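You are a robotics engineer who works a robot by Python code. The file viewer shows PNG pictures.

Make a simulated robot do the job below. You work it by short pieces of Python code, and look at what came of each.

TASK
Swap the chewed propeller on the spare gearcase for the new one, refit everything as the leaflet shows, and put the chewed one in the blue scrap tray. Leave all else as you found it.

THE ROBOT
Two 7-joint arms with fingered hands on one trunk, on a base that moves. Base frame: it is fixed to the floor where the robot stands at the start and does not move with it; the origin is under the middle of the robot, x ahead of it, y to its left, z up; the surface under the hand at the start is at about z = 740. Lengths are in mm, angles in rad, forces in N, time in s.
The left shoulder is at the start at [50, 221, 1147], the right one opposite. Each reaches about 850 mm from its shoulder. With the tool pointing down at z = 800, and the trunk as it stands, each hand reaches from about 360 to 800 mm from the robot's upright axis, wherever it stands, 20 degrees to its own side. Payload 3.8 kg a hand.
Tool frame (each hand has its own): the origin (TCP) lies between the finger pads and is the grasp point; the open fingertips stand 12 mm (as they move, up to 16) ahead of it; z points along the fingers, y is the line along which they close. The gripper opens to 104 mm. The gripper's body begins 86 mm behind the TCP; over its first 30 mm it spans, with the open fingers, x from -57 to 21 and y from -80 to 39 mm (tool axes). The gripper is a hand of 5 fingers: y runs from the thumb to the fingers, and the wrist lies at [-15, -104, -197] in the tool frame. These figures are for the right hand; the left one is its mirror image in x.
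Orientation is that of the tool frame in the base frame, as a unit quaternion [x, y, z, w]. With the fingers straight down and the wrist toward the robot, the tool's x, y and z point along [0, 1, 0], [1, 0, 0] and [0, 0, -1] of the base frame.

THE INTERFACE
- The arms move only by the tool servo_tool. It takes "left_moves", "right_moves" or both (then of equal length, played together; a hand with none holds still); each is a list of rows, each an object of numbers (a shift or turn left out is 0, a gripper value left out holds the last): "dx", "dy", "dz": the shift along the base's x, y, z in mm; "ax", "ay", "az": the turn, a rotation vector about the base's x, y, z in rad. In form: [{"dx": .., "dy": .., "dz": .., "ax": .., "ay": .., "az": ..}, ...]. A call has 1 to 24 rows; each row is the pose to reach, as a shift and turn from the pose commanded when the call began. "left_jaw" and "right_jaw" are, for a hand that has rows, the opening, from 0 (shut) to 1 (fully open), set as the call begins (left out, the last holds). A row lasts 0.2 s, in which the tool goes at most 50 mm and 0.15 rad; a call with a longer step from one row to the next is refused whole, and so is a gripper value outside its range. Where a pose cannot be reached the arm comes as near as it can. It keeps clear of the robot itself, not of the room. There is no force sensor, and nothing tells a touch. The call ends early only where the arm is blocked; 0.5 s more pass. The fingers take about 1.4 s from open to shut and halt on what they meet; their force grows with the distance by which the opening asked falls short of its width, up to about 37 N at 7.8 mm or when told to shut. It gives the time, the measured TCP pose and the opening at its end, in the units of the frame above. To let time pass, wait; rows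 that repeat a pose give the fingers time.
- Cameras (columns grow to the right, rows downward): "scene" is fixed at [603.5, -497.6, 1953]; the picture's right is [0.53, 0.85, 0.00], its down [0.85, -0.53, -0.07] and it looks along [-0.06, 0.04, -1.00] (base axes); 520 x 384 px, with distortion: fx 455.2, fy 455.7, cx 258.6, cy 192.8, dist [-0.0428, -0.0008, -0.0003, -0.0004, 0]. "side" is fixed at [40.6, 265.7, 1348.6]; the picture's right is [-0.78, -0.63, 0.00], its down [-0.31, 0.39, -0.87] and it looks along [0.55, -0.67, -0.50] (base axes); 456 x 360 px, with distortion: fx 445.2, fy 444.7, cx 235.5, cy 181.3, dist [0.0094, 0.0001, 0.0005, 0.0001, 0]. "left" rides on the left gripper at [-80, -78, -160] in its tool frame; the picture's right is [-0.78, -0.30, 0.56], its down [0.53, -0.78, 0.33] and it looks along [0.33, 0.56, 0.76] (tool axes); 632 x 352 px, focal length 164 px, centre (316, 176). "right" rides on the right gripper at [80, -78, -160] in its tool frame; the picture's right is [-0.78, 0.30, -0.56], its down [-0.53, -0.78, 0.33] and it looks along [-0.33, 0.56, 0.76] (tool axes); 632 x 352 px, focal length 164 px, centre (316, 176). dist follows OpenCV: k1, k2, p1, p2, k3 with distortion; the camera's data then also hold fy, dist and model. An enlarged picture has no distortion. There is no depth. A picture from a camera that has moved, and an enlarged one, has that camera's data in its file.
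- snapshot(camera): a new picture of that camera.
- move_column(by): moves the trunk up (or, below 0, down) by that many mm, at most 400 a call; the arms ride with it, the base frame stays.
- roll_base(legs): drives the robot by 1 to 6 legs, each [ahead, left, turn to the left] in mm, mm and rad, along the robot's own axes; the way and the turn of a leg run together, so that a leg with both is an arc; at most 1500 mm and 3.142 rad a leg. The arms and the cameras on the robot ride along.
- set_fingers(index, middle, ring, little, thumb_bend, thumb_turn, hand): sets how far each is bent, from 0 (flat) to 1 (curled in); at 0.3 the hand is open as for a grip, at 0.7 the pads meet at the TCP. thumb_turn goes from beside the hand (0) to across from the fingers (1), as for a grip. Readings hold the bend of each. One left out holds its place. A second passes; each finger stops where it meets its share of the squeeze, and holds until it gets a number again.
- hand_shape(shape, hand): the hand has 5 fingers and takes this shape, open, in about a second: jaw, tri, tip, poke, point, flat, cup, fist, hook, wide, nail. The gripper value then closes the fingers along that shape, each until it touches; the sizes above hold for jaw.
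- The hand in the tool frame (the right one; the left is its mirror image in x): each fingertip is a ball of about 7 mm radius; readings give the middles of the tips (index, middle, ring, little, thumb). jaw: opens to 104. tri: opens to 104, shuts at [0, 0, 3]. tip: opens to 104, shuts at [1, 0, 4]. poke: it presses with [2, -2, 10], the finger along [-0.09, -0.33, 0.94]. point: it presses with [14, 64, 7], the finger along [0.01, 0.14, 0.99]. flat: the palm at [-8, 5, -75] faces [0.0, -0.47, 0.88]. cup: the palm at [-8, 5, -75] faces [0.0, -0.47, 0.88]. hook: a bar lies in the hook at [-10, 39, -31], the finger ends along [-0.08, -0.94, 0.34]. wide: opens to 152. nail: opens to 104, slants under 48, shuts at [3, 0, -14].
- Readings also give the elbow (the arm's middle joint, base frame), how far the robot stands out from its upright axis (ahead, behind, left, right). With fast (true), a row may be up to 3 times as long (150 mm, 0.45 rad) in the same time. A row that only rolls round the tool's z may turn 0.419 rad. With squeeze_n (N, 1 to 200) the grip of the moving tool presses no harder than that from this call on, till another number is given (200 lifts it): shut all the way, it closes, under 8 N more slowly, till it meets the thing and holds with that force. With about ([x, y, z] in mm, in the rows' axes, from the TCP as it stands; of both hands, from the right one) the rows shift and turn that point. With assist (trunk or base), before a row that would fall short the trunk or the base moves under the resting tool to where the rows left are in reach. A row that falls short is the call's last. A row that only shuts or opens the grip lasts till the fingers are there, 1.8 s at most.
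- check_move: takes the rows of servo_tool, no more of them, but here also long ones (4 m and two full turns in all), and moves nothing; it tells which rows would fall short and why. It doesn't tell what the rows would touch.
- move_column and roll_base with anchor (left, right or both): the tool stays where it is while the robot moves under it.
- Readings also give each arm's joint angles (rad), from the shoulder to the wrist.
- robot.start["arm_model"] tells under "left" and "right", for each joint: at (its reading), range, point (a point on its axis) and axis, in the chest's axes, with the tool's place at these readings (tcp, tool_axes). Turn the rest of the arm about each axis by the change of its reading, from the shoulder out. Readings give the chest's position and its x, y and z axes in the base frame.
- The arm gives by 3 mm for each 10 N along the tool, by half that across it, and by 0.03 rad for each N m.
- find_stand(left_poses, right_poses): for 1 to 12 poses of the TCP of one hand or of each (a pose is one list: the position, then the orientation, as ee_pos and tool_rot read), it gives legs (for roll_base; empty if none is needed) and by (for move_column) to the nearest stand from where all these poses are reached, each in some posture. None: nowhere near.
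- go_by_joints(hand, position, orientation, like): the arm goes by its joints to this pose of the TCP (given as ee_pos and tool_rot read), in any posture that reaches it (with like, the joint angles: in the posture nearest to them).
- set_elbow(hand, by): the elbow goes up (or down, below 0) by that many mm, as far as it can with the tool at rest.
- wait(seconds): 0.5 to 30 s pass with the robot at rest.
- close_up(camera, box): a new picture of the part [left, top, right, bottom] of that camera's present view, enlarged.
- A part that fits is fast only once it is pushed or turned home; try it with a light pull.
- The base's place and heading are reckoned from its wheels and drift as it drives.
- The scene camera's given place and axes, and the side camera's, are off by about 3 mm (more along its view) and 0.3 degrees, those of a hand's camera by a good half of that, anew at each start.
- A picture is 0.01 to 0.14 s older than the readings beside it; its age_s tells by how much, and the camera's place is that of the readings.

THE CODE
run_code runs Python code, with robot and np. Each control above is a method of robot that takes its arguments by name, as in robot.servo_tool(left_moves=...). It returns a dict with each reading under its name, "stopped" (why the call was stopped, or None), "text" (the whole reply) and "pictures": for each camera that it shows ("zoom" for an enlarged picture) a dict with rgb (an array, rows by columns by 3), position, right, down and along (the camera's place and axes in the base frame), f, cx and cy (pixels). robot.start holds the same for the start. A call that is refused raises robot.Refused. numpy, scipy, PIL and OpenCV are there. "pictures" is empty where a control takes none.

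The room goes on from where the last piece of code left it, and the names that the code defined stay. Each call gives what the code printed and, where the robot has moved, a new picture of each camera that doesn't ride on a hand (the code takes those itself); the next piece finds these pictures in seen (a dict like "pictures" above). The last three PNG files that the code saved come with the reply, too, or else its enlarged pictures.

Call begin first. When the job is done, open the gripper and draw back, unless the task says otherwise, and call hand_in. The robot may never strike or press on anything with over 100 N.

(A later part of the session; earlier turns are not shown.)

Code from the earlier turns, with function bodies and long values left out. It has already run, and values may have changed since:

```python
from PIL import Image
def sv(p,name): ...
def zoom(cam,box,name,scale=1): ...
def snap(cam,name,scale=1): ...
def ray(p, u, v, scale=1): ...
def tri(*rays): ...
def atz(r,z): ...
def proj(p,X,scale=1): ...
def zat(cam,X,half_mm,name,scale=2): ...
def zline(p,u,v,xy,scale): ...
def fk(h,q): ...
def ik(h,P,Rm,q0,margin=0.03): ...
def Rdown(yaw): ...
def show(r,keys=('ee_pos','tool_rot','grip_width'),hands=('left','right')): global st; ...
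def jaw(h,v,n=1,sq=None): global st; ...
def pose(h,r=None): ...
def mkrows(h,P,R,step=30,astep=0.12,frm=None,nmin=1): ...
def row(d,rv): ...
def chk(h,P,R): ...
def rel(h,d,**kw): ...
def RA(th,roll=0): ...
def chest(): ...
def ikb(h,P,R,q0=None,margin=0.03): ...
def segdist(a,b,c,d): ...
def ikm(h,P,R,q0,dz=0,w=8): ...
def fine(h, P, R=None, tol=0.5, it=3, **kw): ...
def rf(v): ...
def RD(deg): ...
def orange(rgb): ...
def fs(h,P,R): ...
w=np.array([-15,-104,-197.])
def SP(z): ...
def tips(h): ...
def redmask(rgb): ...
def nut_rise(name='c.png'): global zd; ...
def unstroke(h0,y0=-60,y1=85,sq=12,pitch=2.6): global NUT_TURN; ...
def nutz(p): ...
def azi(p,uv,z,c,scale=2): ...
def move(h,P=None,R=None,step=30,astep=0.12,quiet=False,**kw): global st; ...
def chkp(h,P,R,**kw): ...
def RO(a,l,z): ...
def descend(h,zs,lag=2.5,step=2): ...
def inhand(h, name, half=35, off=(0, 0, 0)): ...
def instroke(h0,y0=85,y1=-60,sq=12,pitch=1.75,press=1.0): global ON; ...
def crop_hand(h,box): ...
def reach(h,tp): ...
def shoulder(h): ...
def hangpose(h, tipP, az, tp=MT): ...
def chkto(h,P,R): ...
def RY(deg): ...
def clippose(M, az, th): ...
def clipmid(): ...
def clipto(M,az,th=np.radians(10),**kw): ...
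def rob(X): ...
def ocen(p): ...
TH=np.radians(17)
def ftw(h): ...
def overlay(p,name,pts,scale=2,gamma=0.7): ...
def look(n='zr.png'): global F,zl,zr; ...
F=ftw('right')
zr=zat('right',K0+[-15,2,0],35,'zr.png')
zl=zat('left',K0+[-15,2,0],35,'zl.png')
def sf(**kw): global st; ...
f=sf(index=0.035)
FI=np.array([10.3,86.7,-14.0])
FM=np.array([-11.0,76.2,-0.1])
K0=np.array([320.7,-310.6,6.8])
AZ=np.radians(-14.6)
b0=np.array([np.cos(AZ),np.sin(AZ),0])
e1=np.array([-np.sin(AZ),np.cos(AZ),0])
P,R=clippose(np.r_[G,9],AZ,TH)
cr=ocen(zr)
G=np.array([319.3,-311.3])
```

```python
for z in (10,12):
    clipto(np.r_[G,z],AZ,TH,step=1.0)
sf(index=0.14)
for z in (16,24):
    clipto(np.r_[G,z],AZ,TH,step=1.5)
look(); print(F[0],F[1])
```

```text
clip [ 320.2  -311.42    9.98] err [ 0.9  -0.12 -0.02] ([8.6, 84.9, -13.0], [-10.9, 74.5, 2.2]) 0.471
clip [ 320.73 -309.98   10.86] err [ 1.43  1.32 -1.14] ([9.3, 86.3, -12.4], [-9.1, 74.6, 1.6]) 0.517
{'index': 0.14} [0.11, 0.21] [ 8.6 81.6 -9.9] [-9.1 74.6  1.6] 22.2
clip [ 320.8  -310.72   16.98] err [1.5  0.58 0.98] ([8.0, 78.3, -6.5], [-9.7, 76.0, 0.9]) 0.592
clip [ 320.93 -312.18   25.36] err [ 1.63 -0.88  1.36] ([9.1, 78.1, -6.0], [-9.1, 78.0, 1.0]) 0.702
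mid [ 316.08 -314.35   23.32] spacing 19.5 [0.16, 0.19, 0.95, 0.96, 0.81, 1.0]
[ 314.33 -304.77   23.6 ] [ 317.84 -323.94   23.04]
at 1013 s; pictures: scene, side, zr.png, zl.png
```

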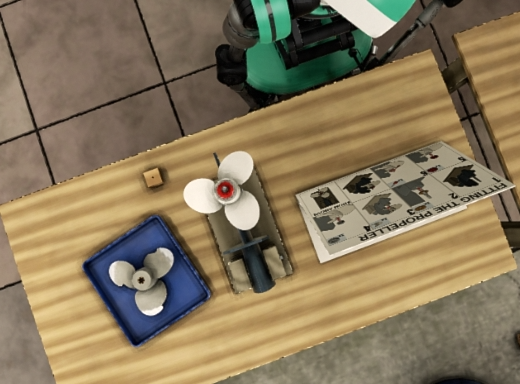

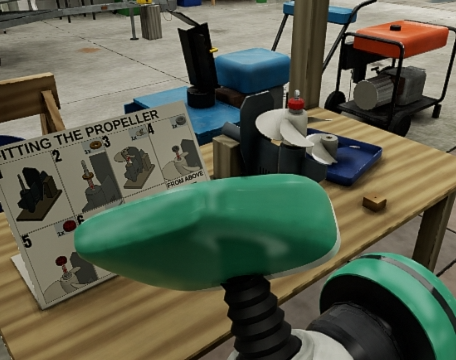

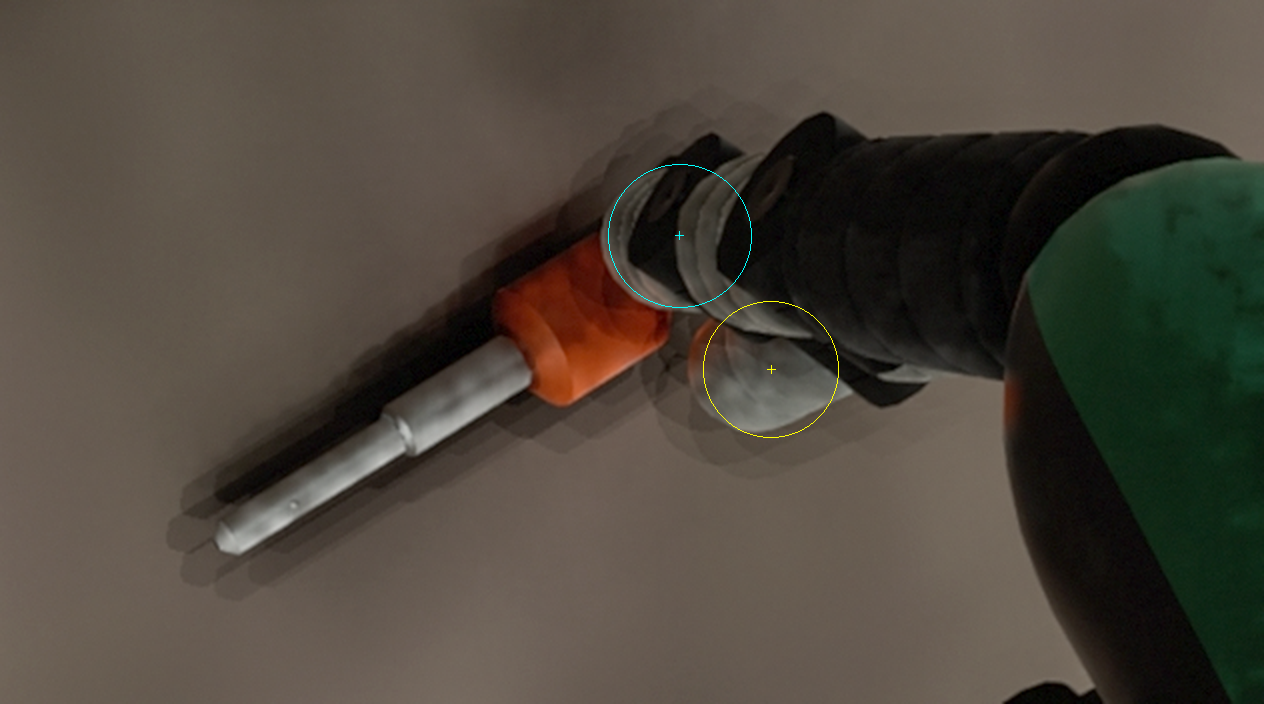

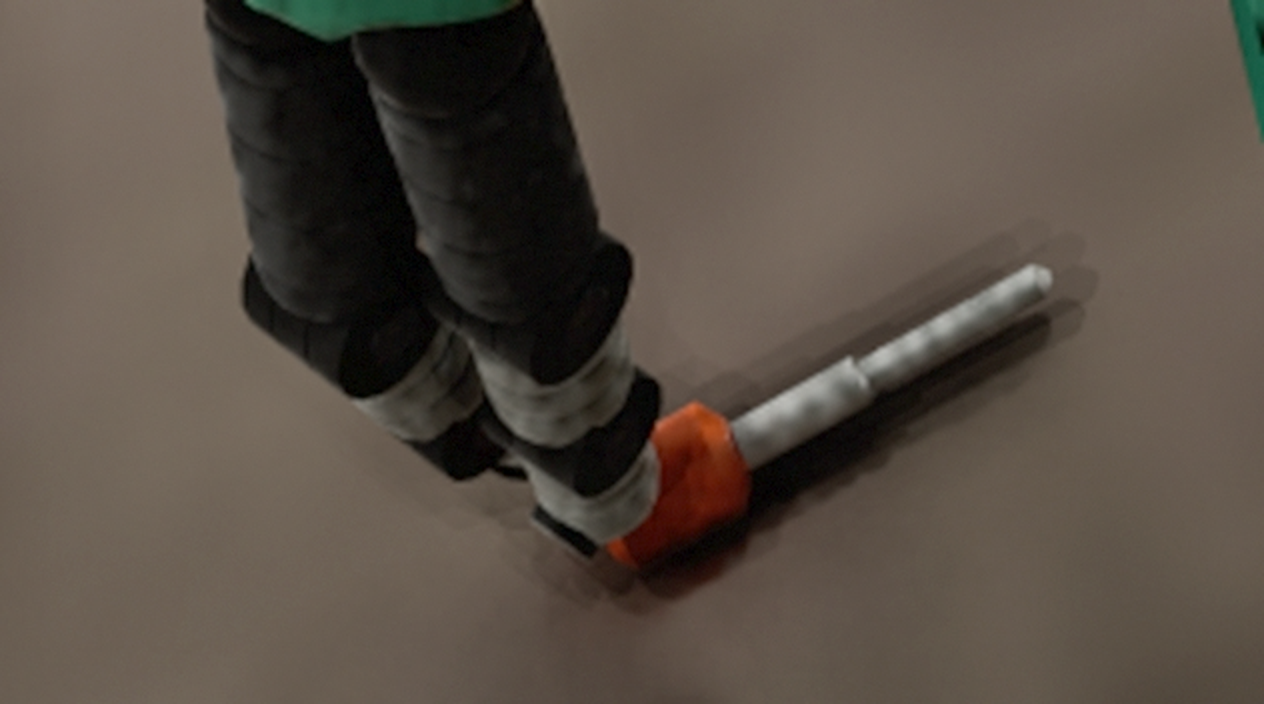

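```python
clipto(np.r_[G+[8,-10],120],AZ,TH,step=12)
def pinmeas(show=True):
    global zr,zl
    zr=zat('right',K0+[-15,2,0],40,'zr.png'); zl=zat('left',K0+[-15,2,0],40,'zl.png')
    cr,cl=ocen(zr),ocen(zl); 
    a_,b_=atz(ray(zr,*cr,1),6.8),atz(ray(zl,*cl,1),6.8); print('knob R',a_,'L',b_); return a_,b_
pinmeas()
for sh in ('cup','flat','point','wide'):
    st=robot.hand_shape(shape=sh,hand='right'); print(sh,st['right_fingertips'],st['right_bend'])
    if sh in('cup','flat'):
        for v in (0.7,0.4):
            st=robot.servo_tool(right_moves=[{}],right_jaw=v); print('   ',v,st['right_fingertips'],st['right_bend'])
```

```text
clip [ 327.93 -321.88  120.56] err [ 0.63 -0.58  0.56] ([9.1, 78.1, -6.0], [-9.1, 78.0, 1.0]) 1.412
knob R [ 307.04 -314.15    6.8 ] L [ 309.12 -314.38    6.8 ]
cup [[18.9, 97.2, -25.2], [-9.1, 109.8, -23.8], [-38.4, 95.9, -22.7], [-59.1, 70.5, -30.2], [54.1, 38.7, -33.7]] [0.0, 0.0, 0.0, 0.08, 0.74, 0.39]
    0.7 [[17.4, 91.7, -19.1], [-10.2, 100.9, -14.0], [-37.1, 91.7, -18.0], [-62.0, 70.0, -31.1], [53.8, 39.7, -35.3]] [0.04, 0.04, 0.05, 0.06, 0.74, 0.25]
    0.4 [[17.0, 81.7, -10.5], [-10.3, 90.3, -5.7], [-33.8, 82.2, -10.0], [-61.7, 62.3, -24.8], [53.3, 40.3, -34.3]] [0.14, 0.11, 0.13, 0.21, 0.74, 0.25]
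flat [[11.6, 96.9, -24.3], [-10.7, 106.2, -18.4], [-32.6, 95.9, -21.5], [-55.4, 74.3, -33.6], [41.5, 56.6, -46.3]] [0.0, 0.0, 0.02, 0.04, 0.34, 0.07]
    0.7 [[12.3, 96.8, -24.0], [-11.0, 105.6, -19.9], [-32.9, 97.7, -23.4], [-55.1, 75.7, -35.7], [40.5, 57.8, -46.6]] [0.0, 0.0, 0.0, 0.01, 0.7, 0.0]
    0.4 [[12.3, 96.8, -24.0], [-11.0, 105.6, -19.9], [-32.9, 97.7, -23.4], [-55.1, 75.7, -35.7], [40.5, 57.8, -46.6]] [0.0, 0.0, 0.0, 0.01, 0.7, 0.0]
point [[12.9, 59.7, 2.8], [-9.3, -7.4, -55.0], [-25.0, -10.4, -58.9], [-37.3, -11.8, -59.7], [18.8, 33.2, -26.4]] [0.28, 0.98, 0.98, 0.95, 0.95, 0.57]
wide [[6.2, 82.2, -13.8], [-11.2, 75.1, -10.4], [-27.5, 73.8, -10.9], [-45.9, 67.5, -25.7], [2.7, -80.0, -10.7]] [0.15, 0.21, 0.2, 0.17, 0.0, 0.82]
at 1036 s; pictures: scene, side, zr.png, zl.png
```

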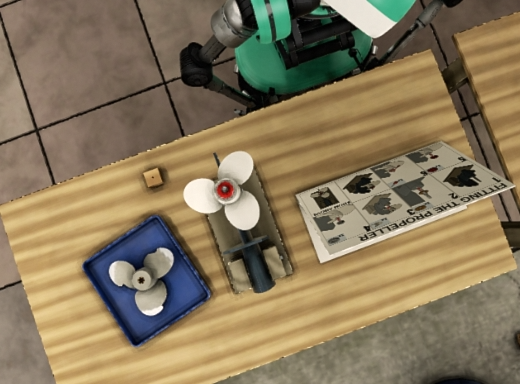

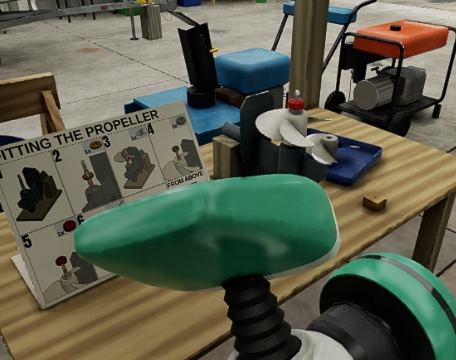

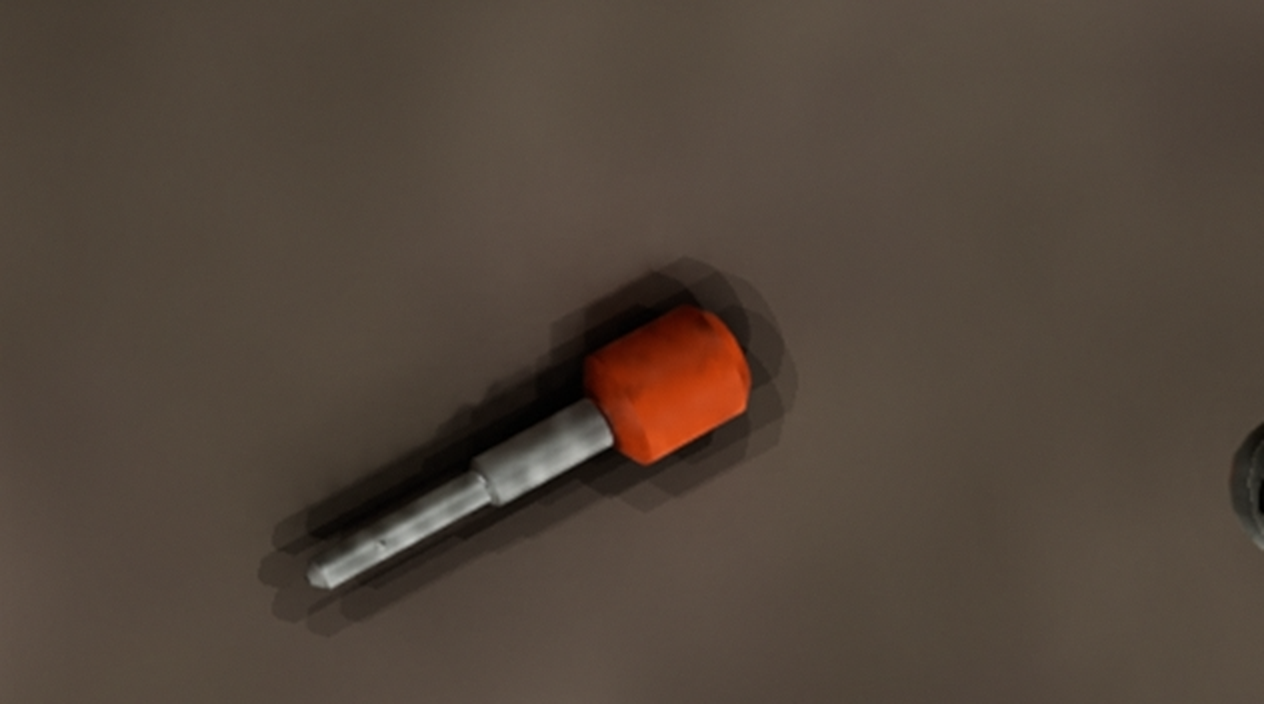

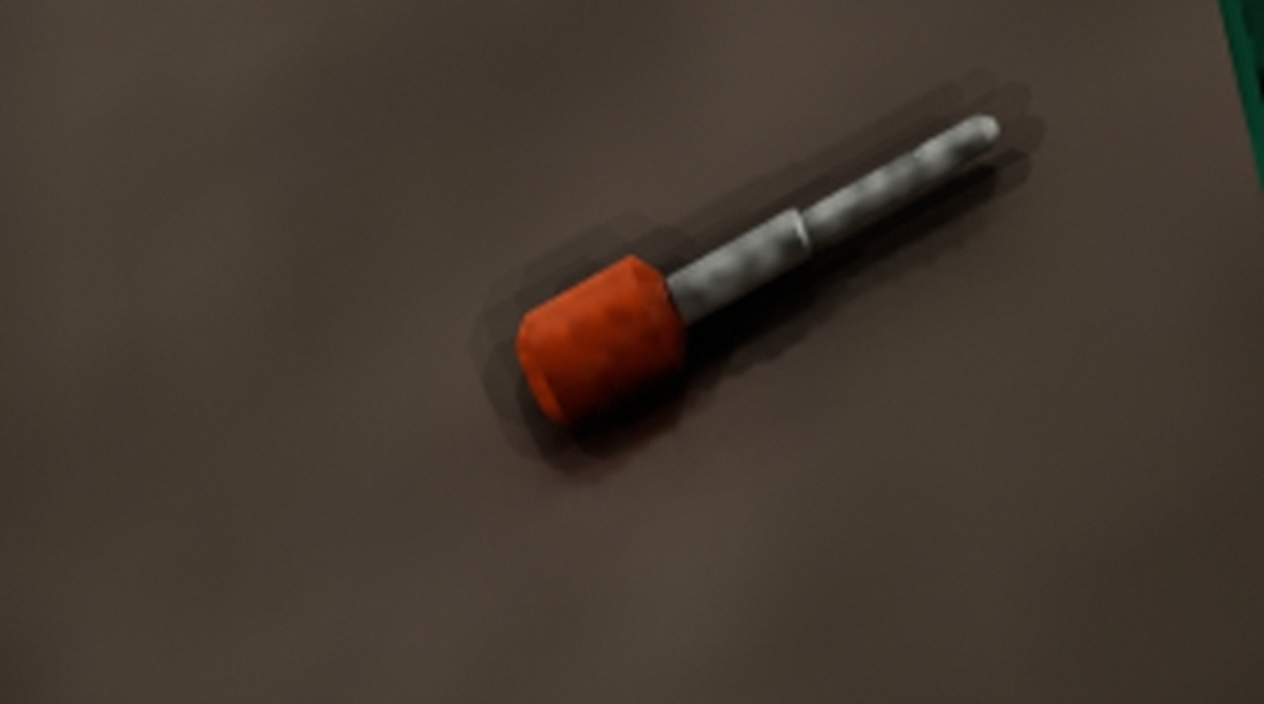

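```python
tp=tri(ray(zr,320,577,2),ray(zl,988,128,2)); kc=tri(ray(zr,*ocen(zr),1),ray(zl,*ocen(zl),1)); print(tp,kc)
d=kc[0]-tp[0]; print('az',np.degrees(np.arctan2(d[1],d[0])))
def spread():
    global st
    st=robot.hand_shape(shape='cup',hand='right')
    st=robot.servo_tool(right_moves=[{}],right_jaw=0.7,squeeze_n=10)
    f=sf(middle=0.07); print(st['right_fingertips']); return f
f0=spread()
f1=sf(index=0.04); print(st['right_fingertips'])
f0=spread()
```

```text
(array([ 262.58, -310.64,    3.52]), [0.58, 0.58]) (array([ 308.27, -314.82,    5.83]), [0.97, 0.97])
az -5.225740401758777
{'middle': 0.07} [0.08, 0.04] [ 18.3  88.4 -16.4] [-10.5 100.2 -12.7] 31.3
[[18.3, 88.4, -16.4], [-10.5, 100.2, -12.7], [-36.2, 92.0, -17.7], [-62.3, 67.6, -29.4], [50.9, 42.3, -35.5]]
{'index': 0.04} [0.04, 0.04] [ 11.7  91.3 -20.5] [-10.5 100.2 -12.7] 25.2
[[11.7, 91.3, -20.5], [-10.5, 100.2, -12.7], [-36.2, 92.0, -17.7], [-62.3, 67.6, -29.4], [50.9, 42.3, -35.5]]
{'middle': 0.07} [0.04, 0.04] [ 17.4  89.5 -17.6] [-10.8  99.1 -13.1] 30.1
[[17.4, 89.5, -17.6], [-10.8, 99.1, -13.1], [-37.0, 92.1, -18.4], [-62.1, 70.3, -31.9], [53.9, 40.6, -35.4]]
at 1047 s; pictures: scene, side
```

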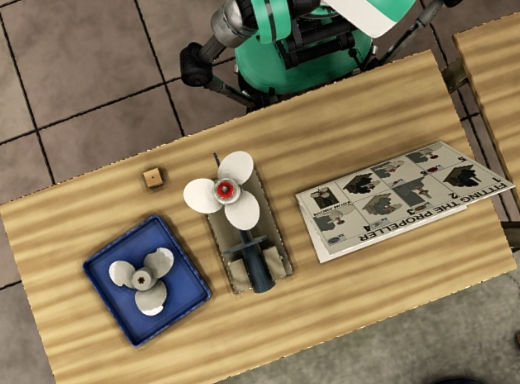

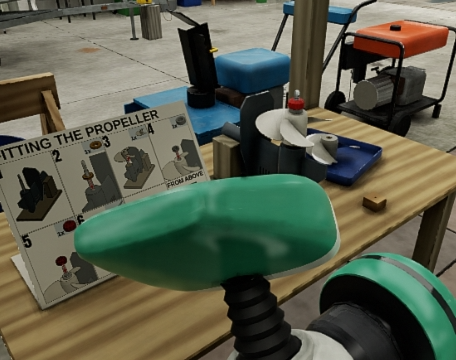

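```python
f0=sf(middle=0.10)
FI,FM=f0[0].copy(),f0[1].copy(); d=FI-FM; print('a',d@[0,0.6,0.8],'n',d@[0,0.8,-0.6])
K0=np.array([307.2,-314.2,6.8]); AZ=np.radians(-5.2); print(rob(K0))
G=K0[:2].copy()
for th_ in (14,17,20):
  for z in (22,5):
    P,R=clippose(np.r_[G,z],AZ,np.radians(th_)); print(th_,z,chkto('right',P,R), '%.0f'%np.linalg.norm(P+R@w-shoulder('right')))
P,R=clippose(np.r_[G,8],AZ,TH)
for v in list(f0)+[w,[80,-78,-160]]: print(rob(P+R@np.array(v)))
```

```text
{'middle': 0.1} [0.04, 0.05] [ 17.4  89.5 -17.6] [-11.2  98.4 -11.4] 30.6
a -10.300000000000004 n -3.400000000000004
[ 325.8 -282.6    6.8]
14 22 every row is in reach 606
14 5 every row is in reach 623
17 22 row 8 (row 8: the arm would meet the robot's body; short by 10.0 mm and 0.052 rad; no clear posture reaches the last pose from here) 608
17 5 row 8 (row 8: the arm would meet the robot's body; short by 17.0 mm and 0.07 rad; no clear posture reaches the last pose from here) 625
20 22 row 7, 8 (row 7: the arm would meet the robot's body; short by 5.0 mm and 0.017 rad; no clear posture reaches the last pose from here) 610
20 5 row 7, 8 (row 7: the arm would meet the robot's body; short by 12.0 mm and 0.052 rad; no clear posture reaches the last pose from here) 627
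[ 324.  -267.4    8. ]
[ 327.6 -297.8    8. ]
[ 324.4 -319.2   25. ]
[ 311.  -335.2   54.1]
[ 291.7 -218.9   33.2]
[ 241.8 -214.2  255.1]
[ 250.4 -138.9  182.1]
at 1051 s; pictures: scene, side
```

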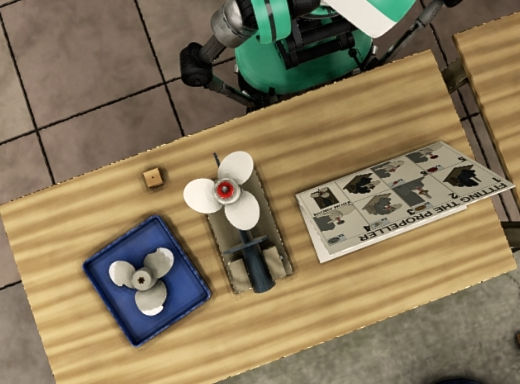

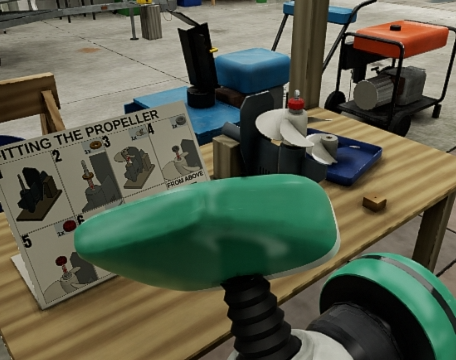

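```python
TH=np.radians(13)
P,R=clippose(np.r_[G,5],AZ,TH); print(chkto('right',P,R),'%.0f'%np.linalg.norm(P+R@w-shoulder('right')))
clipto(np.r_[G+[3,0],70],AZ,TH,step=10,astep=0.06)
clipto(np.r_[G,24],AZ,TH,step=5)
look(); print(F[0],F[1]); print(atz(ray(zr,*ocen(zr),1),6.8))
```

```text
every row is in reach 623
clip [ 309.46 -313.46   69.85] err [-0.74  0.74 -0.15] ([17.4, 89.5, -17.6], [-11.2, 98.4, -11.4]) 1.112
clip [ 308.96 -314.56   24.85] err [ 1.76 -0.36  0.85] ([17.4, 89.5, -17.6], [-11.2, 98.4, -11.4]) 0.698
mid [ 308.96 -314.56   24.85] spacing 30.6 [0.04, 0.05, 0.05, 0.07, 0.74, 0.25]
[ 310.34 -299.33   24.8 ] [ 307.58 -329.79   24.9 ]
[ 301.42 -314.4     6.8 ]
at 1059 s; pictures: scene, side, zr.png, zl.png
```

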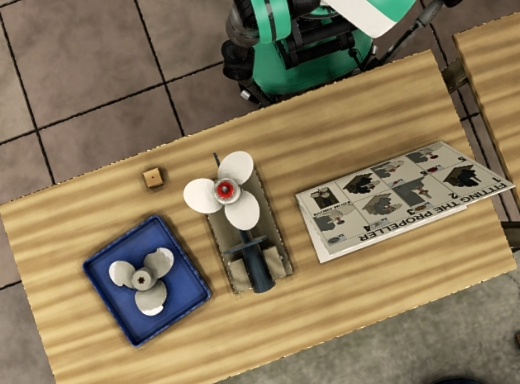

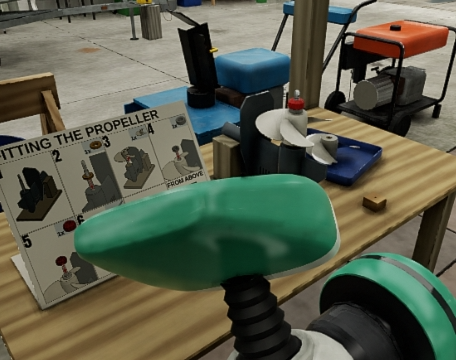

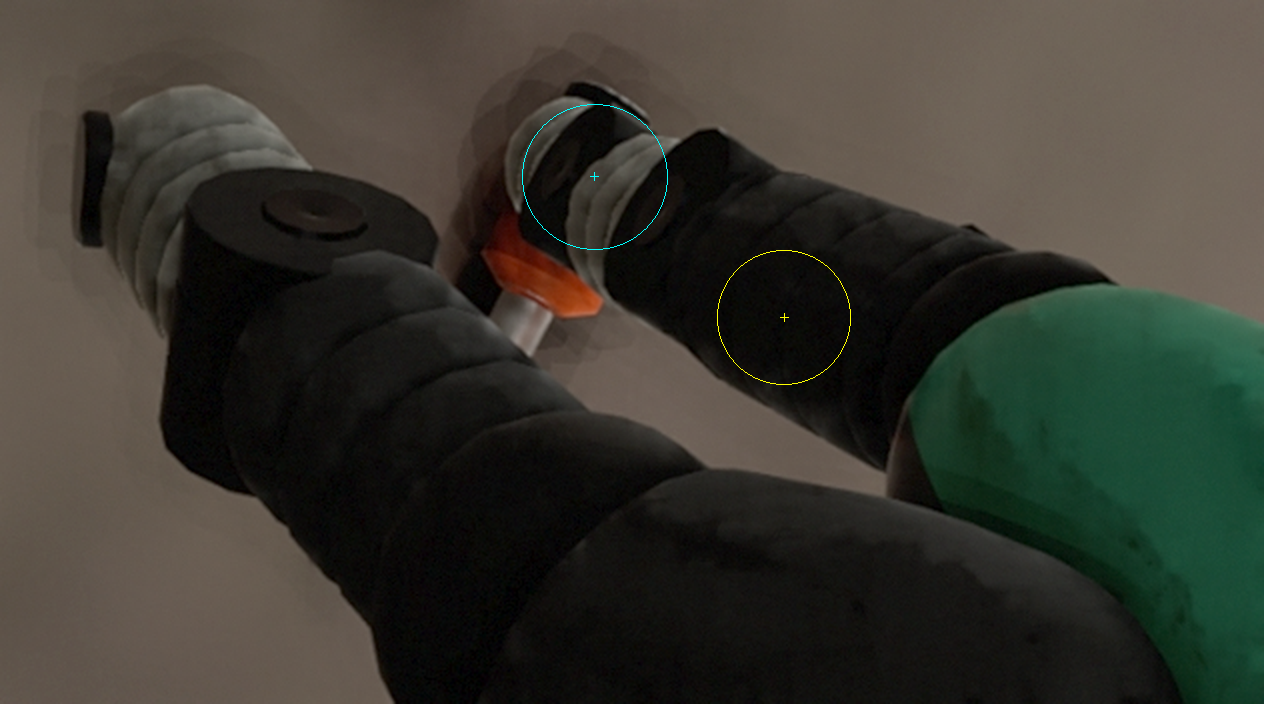

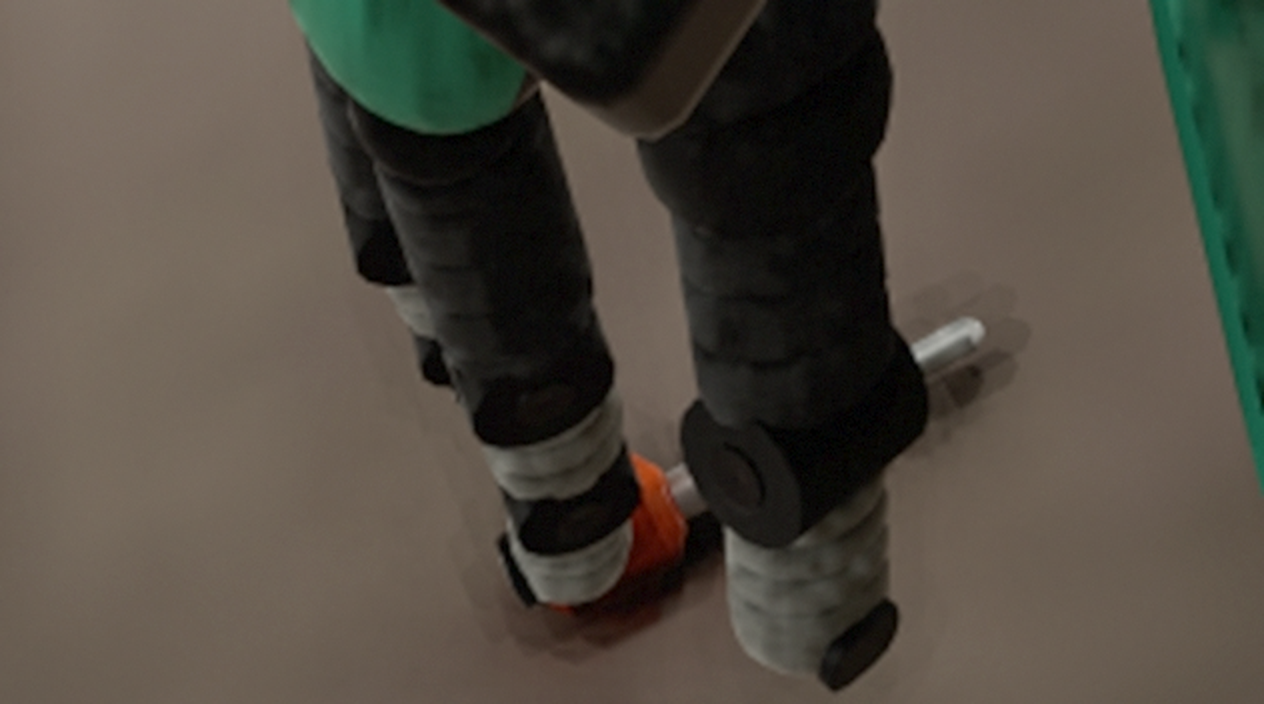

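```python
f0=sf(thumb_bend=0.8,thumb_turn=1.0)
print(st['right_fingertips'])
G=np.array([305.8,-314.0])
for z in (18,13,10,8):
    clipto(np.r_[G,z],AZ,TH,step=1.5)
look(); print(F[0],F[1])
```

```text
{'thumb_bend': 0.8, 'thumb_turn': 1.0} [0.04, 0.05] [ 17.4  89.5 -17.6] [-11.2  98.4 -11.4] 30.6
[[17.4, 89.5, -17.6], [-11.2, 98.4, -11.4], [-37.0, 92.1, -18.4], [-62.1, 70.3, -31.9], [58.5, 29.0, -29.9]]
clip [ 307.96 -314.46   19.05] err [ 2.16 -0.46  1.05] ([17.4, 89.5, -17.6], [-11.2, 98.4, -11.4]) 0.623
clip [ 307.15 -312.83   14.61] err [1.35 1.17 1.61] ([17.8, 93.4, -20.9], [-11.2, 98.4, -11.4]) 0.538
clip [ 305.76 -314.56   10.15] err [-0.04 -0.56  0.15] ([17.8, 93.4, -20.9], [-11.2, 98.4, -11.4]) 0.48
clip [ 306.46 -314.06    8.15] err [ 0.66 -0.06  0.15] ([17.8, 93.4, -20.9], [-11.2, 98.4, -11.4]) 0.426
mid [ 308.99 -314.33    8.41] spacing 30.9 [0.02, 0.05, 0.05, 0.07, 0.84, 0.29]
[ 312.9  -299.38    8.62] [ 305.08 -329.29    8.2 ]
at 1068 s; pictures: scene, side, zr.png, zl.png
```

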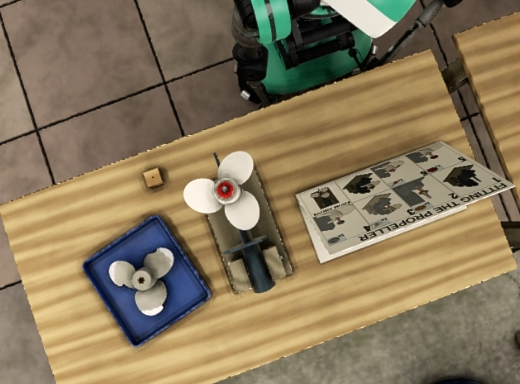

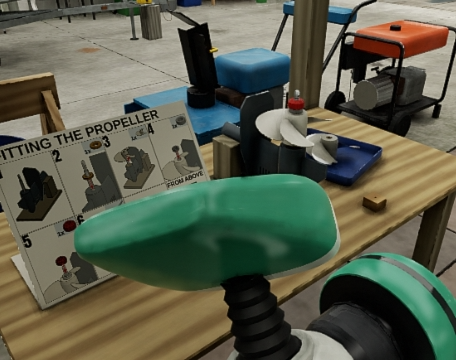

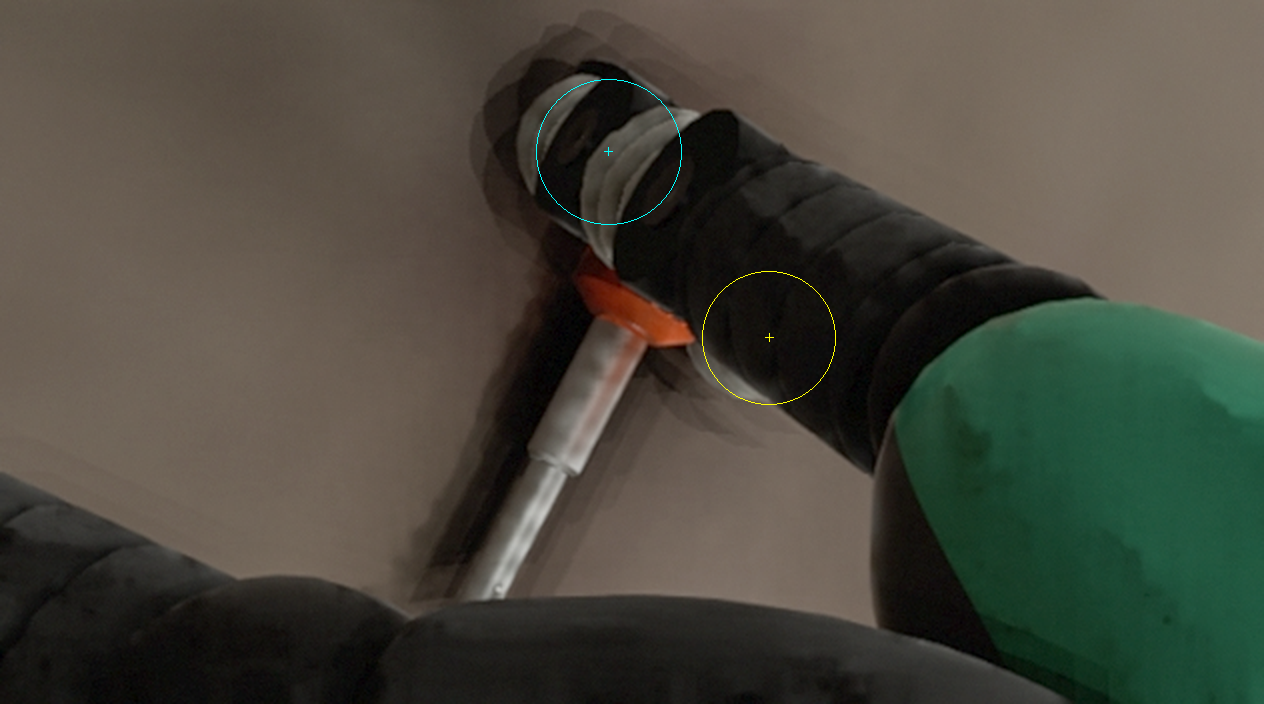

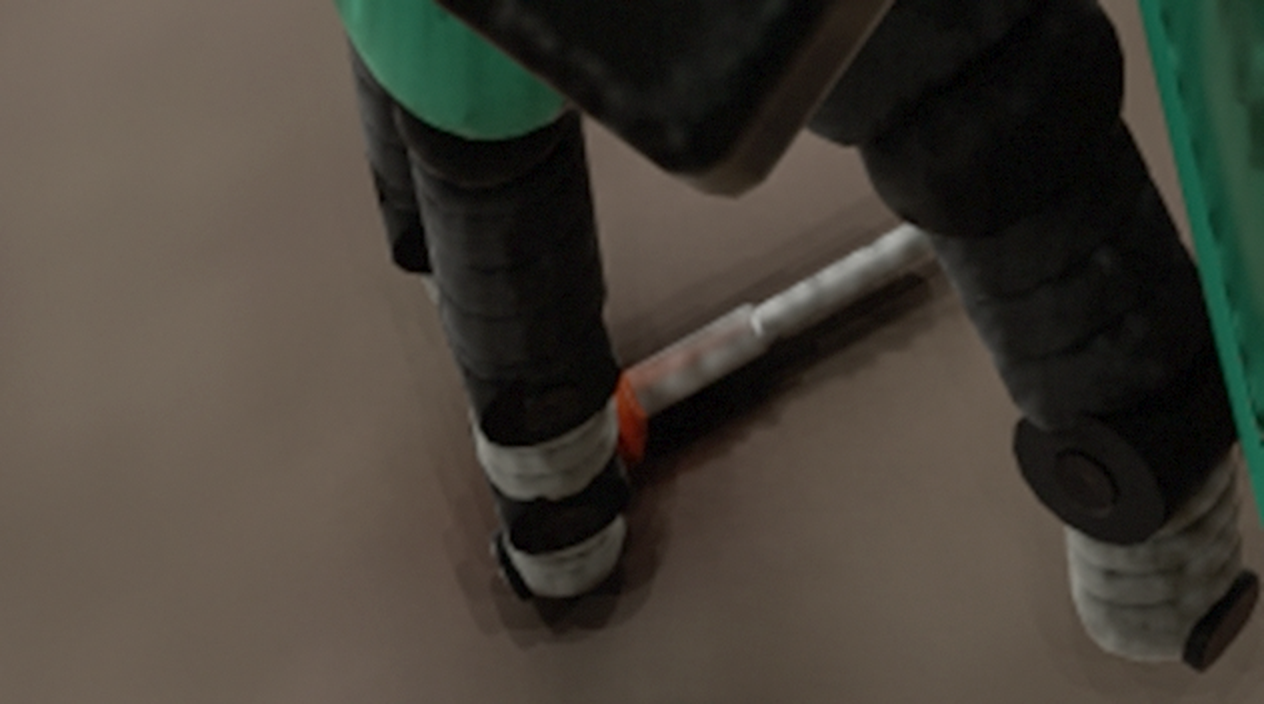

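```python
clipto(np.r_[G,6.8],AZ,TH,step=1.0)
f1=sf(index=0.045); print(st['right_fingertips'])
look(); print(F[0],F[1])
```

```text
clip [ 306.31 -313.54    8.25] err [0.51 0.46 1.45] ([17.8, 93.4, -20.9], [-11.2, 98.4, -11.4]) 0.407
{'index': 0.045} [0.01, 0.06] [ 11.1  94.  -21.3] [-12.7  97.9 -12. ] 25.8
[[11.1, 94.0, -21.3], [-12.7, 97.9, -12.0], [-37.0, 92.1, -18.4], [-62.1, 70.3, -31.9], [69.6, 9.2, -26.9]]
mid [ 308.16 -318.04   10.25] spacing 25.8 [0.01, 0.06, 0.05, 0.07, 0.84, 0.29]
[ 311.89 -305.69   10.96] [ 304.43 -330.39    9.53]
at 1073 s; pictures: scene, side, zr.png, zl.png
```

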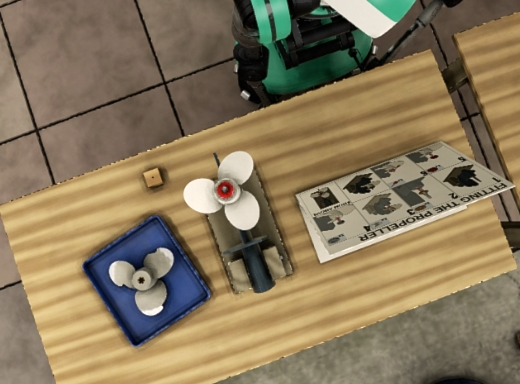

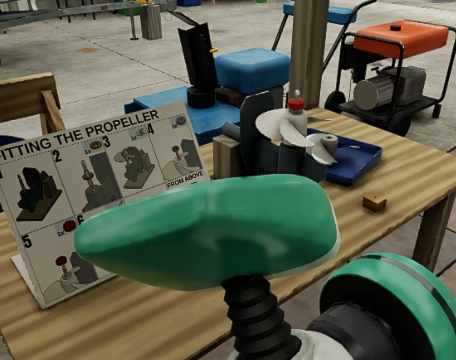

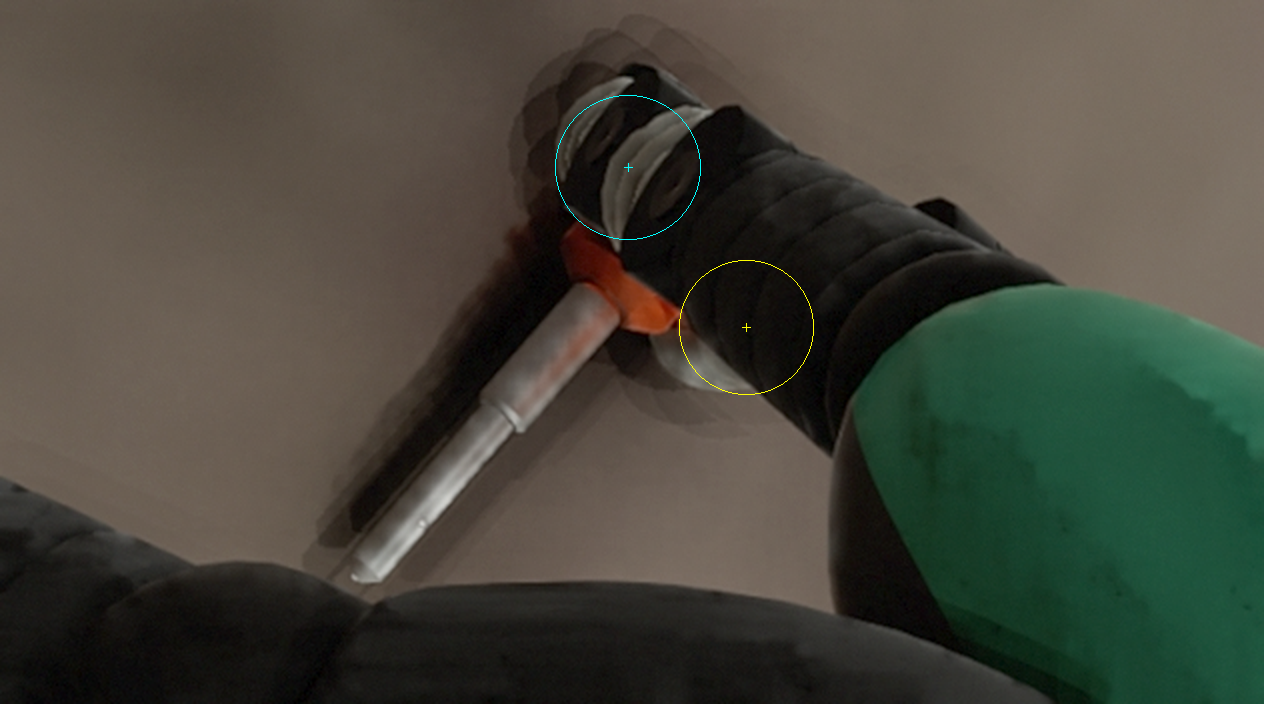

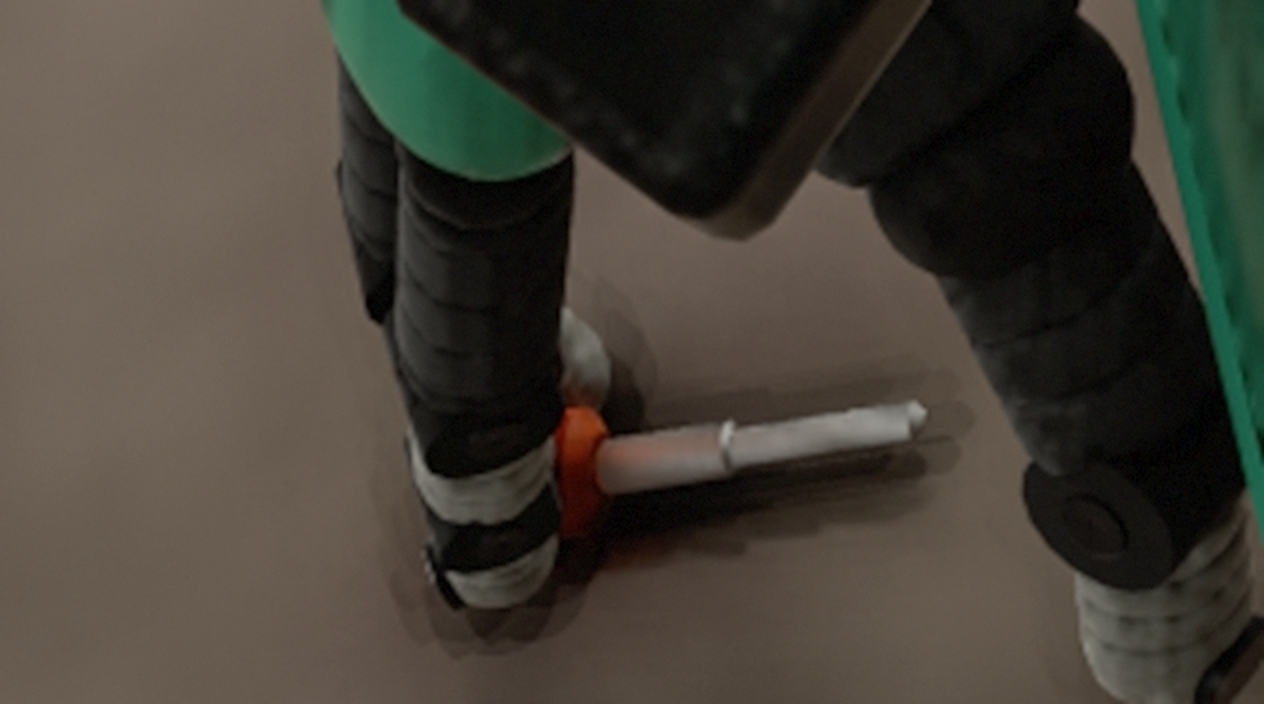

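```python
clipto(np.r_[G,16],AZ,TH,step=2.0)
look(); print(F[0],F[1])
```

```text
clip [ 306.96 -315.36   16.15] err [ 1.16 -1.36  0.15] ([13.8, 97.2, -26.0], [-9.6, 98.5, -14.2]) 0.586
mid [ 313.08 -316.84   18.96] spacing 26.2 [0.0, 0.07, 0.05, 0.07, 0.84, 0.29]
[ 318.52 -304.95   20.08] [ 307.65 -328.73   17.84]
at 1078 s; pictures: scene, side, zr.png, zl.png
```

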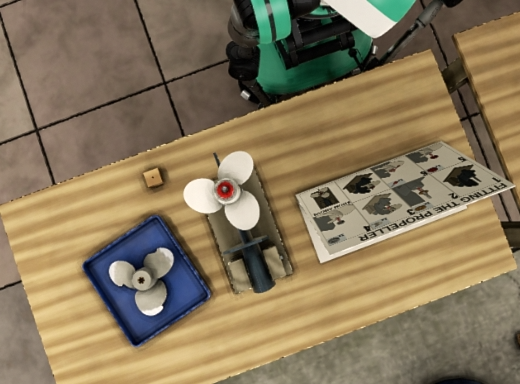

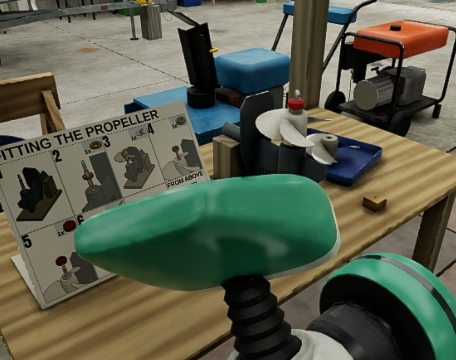

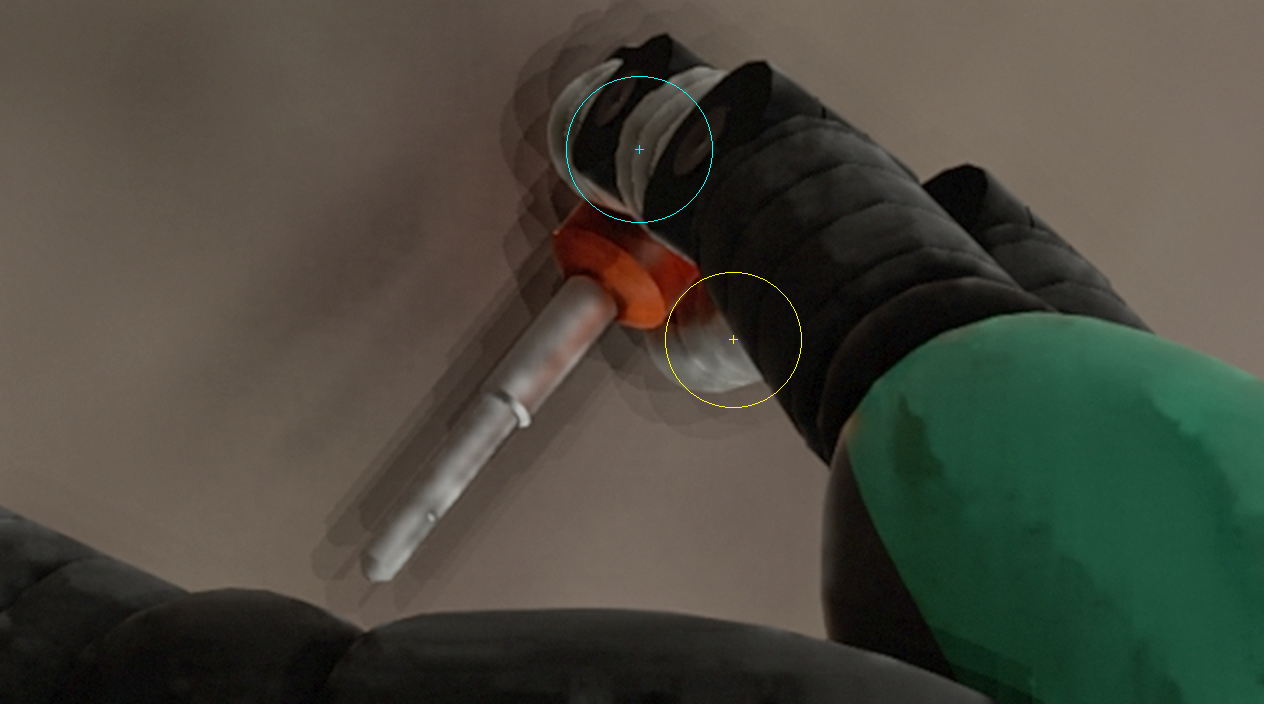

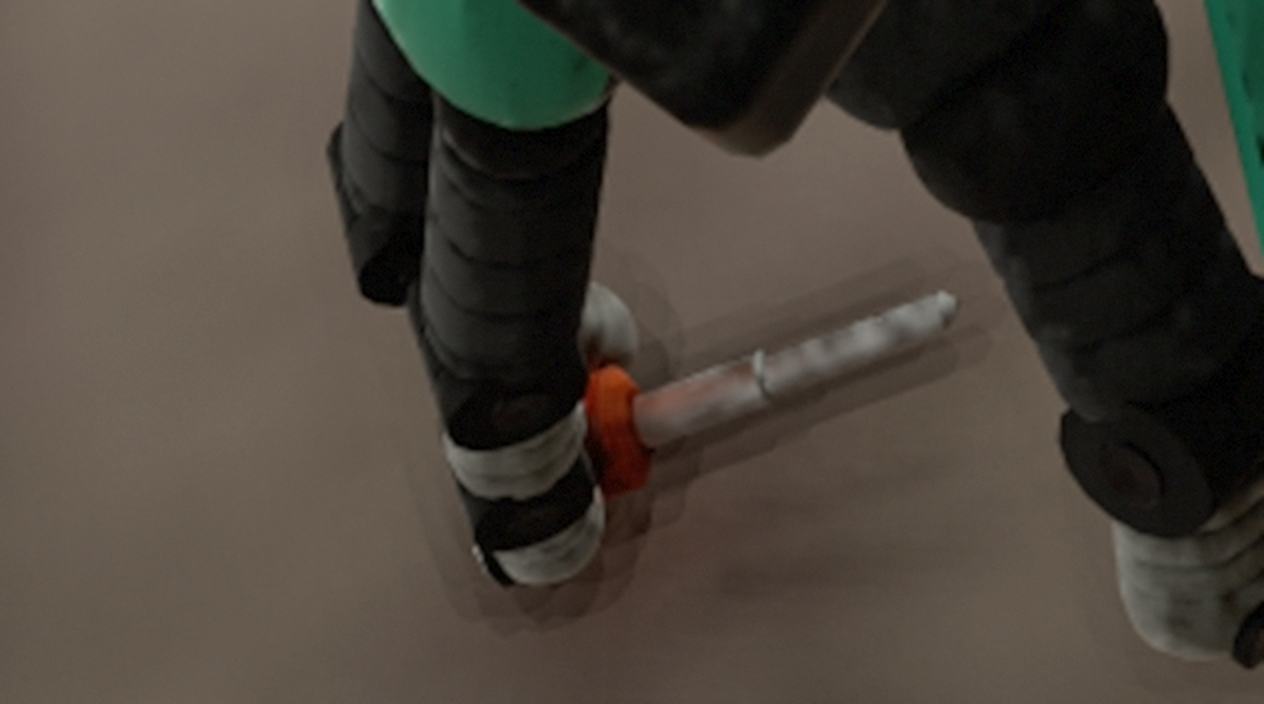

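```python
ims=[]
BOX=[290,128,362,168]
for k in range(3):
    p=robot.close_up(camera='right',box=BOX)['pictures']['zoom']; ims.append(p['rgb'])
    print(st['t'],ocen(p),st['right_fingertips'][:2],st['right_fingertips'][4])
    if k<2: st=robot.wait(seconds=10)
im=np.vstack(ims); Image.fromarray((255*(im/255.)**0.7).astype(np.uint8)).save('seq.png')
zl=zat('left',(F[0]+F[1])/2+[-12,2,3],40,'zl.png'); overlay(zl,'zl.png',[])
```

```text
1077.1 (418.3559751512179, 152.67835540297528) [[13.8, 97.2, -26.0], [-9.6, 98.5, -14.2]] [69.6, 9.2, -26.9]
1090.2 (308.4708037202772, 176.70571202948145) [[12.3, 96.1, -31.3], [-4.0, 95.9, -16.6]] [69.6, 9.2, -26.9]
1100.4 (309.84686196369057, 177.9172900790044) [[12.3, 96.1, -31.3], [-4.0, 95.9, -16.6]] [69.6, 9.2, -26.9]
at 1102 s; pictures: scene, side, seq.png, zl.png
```

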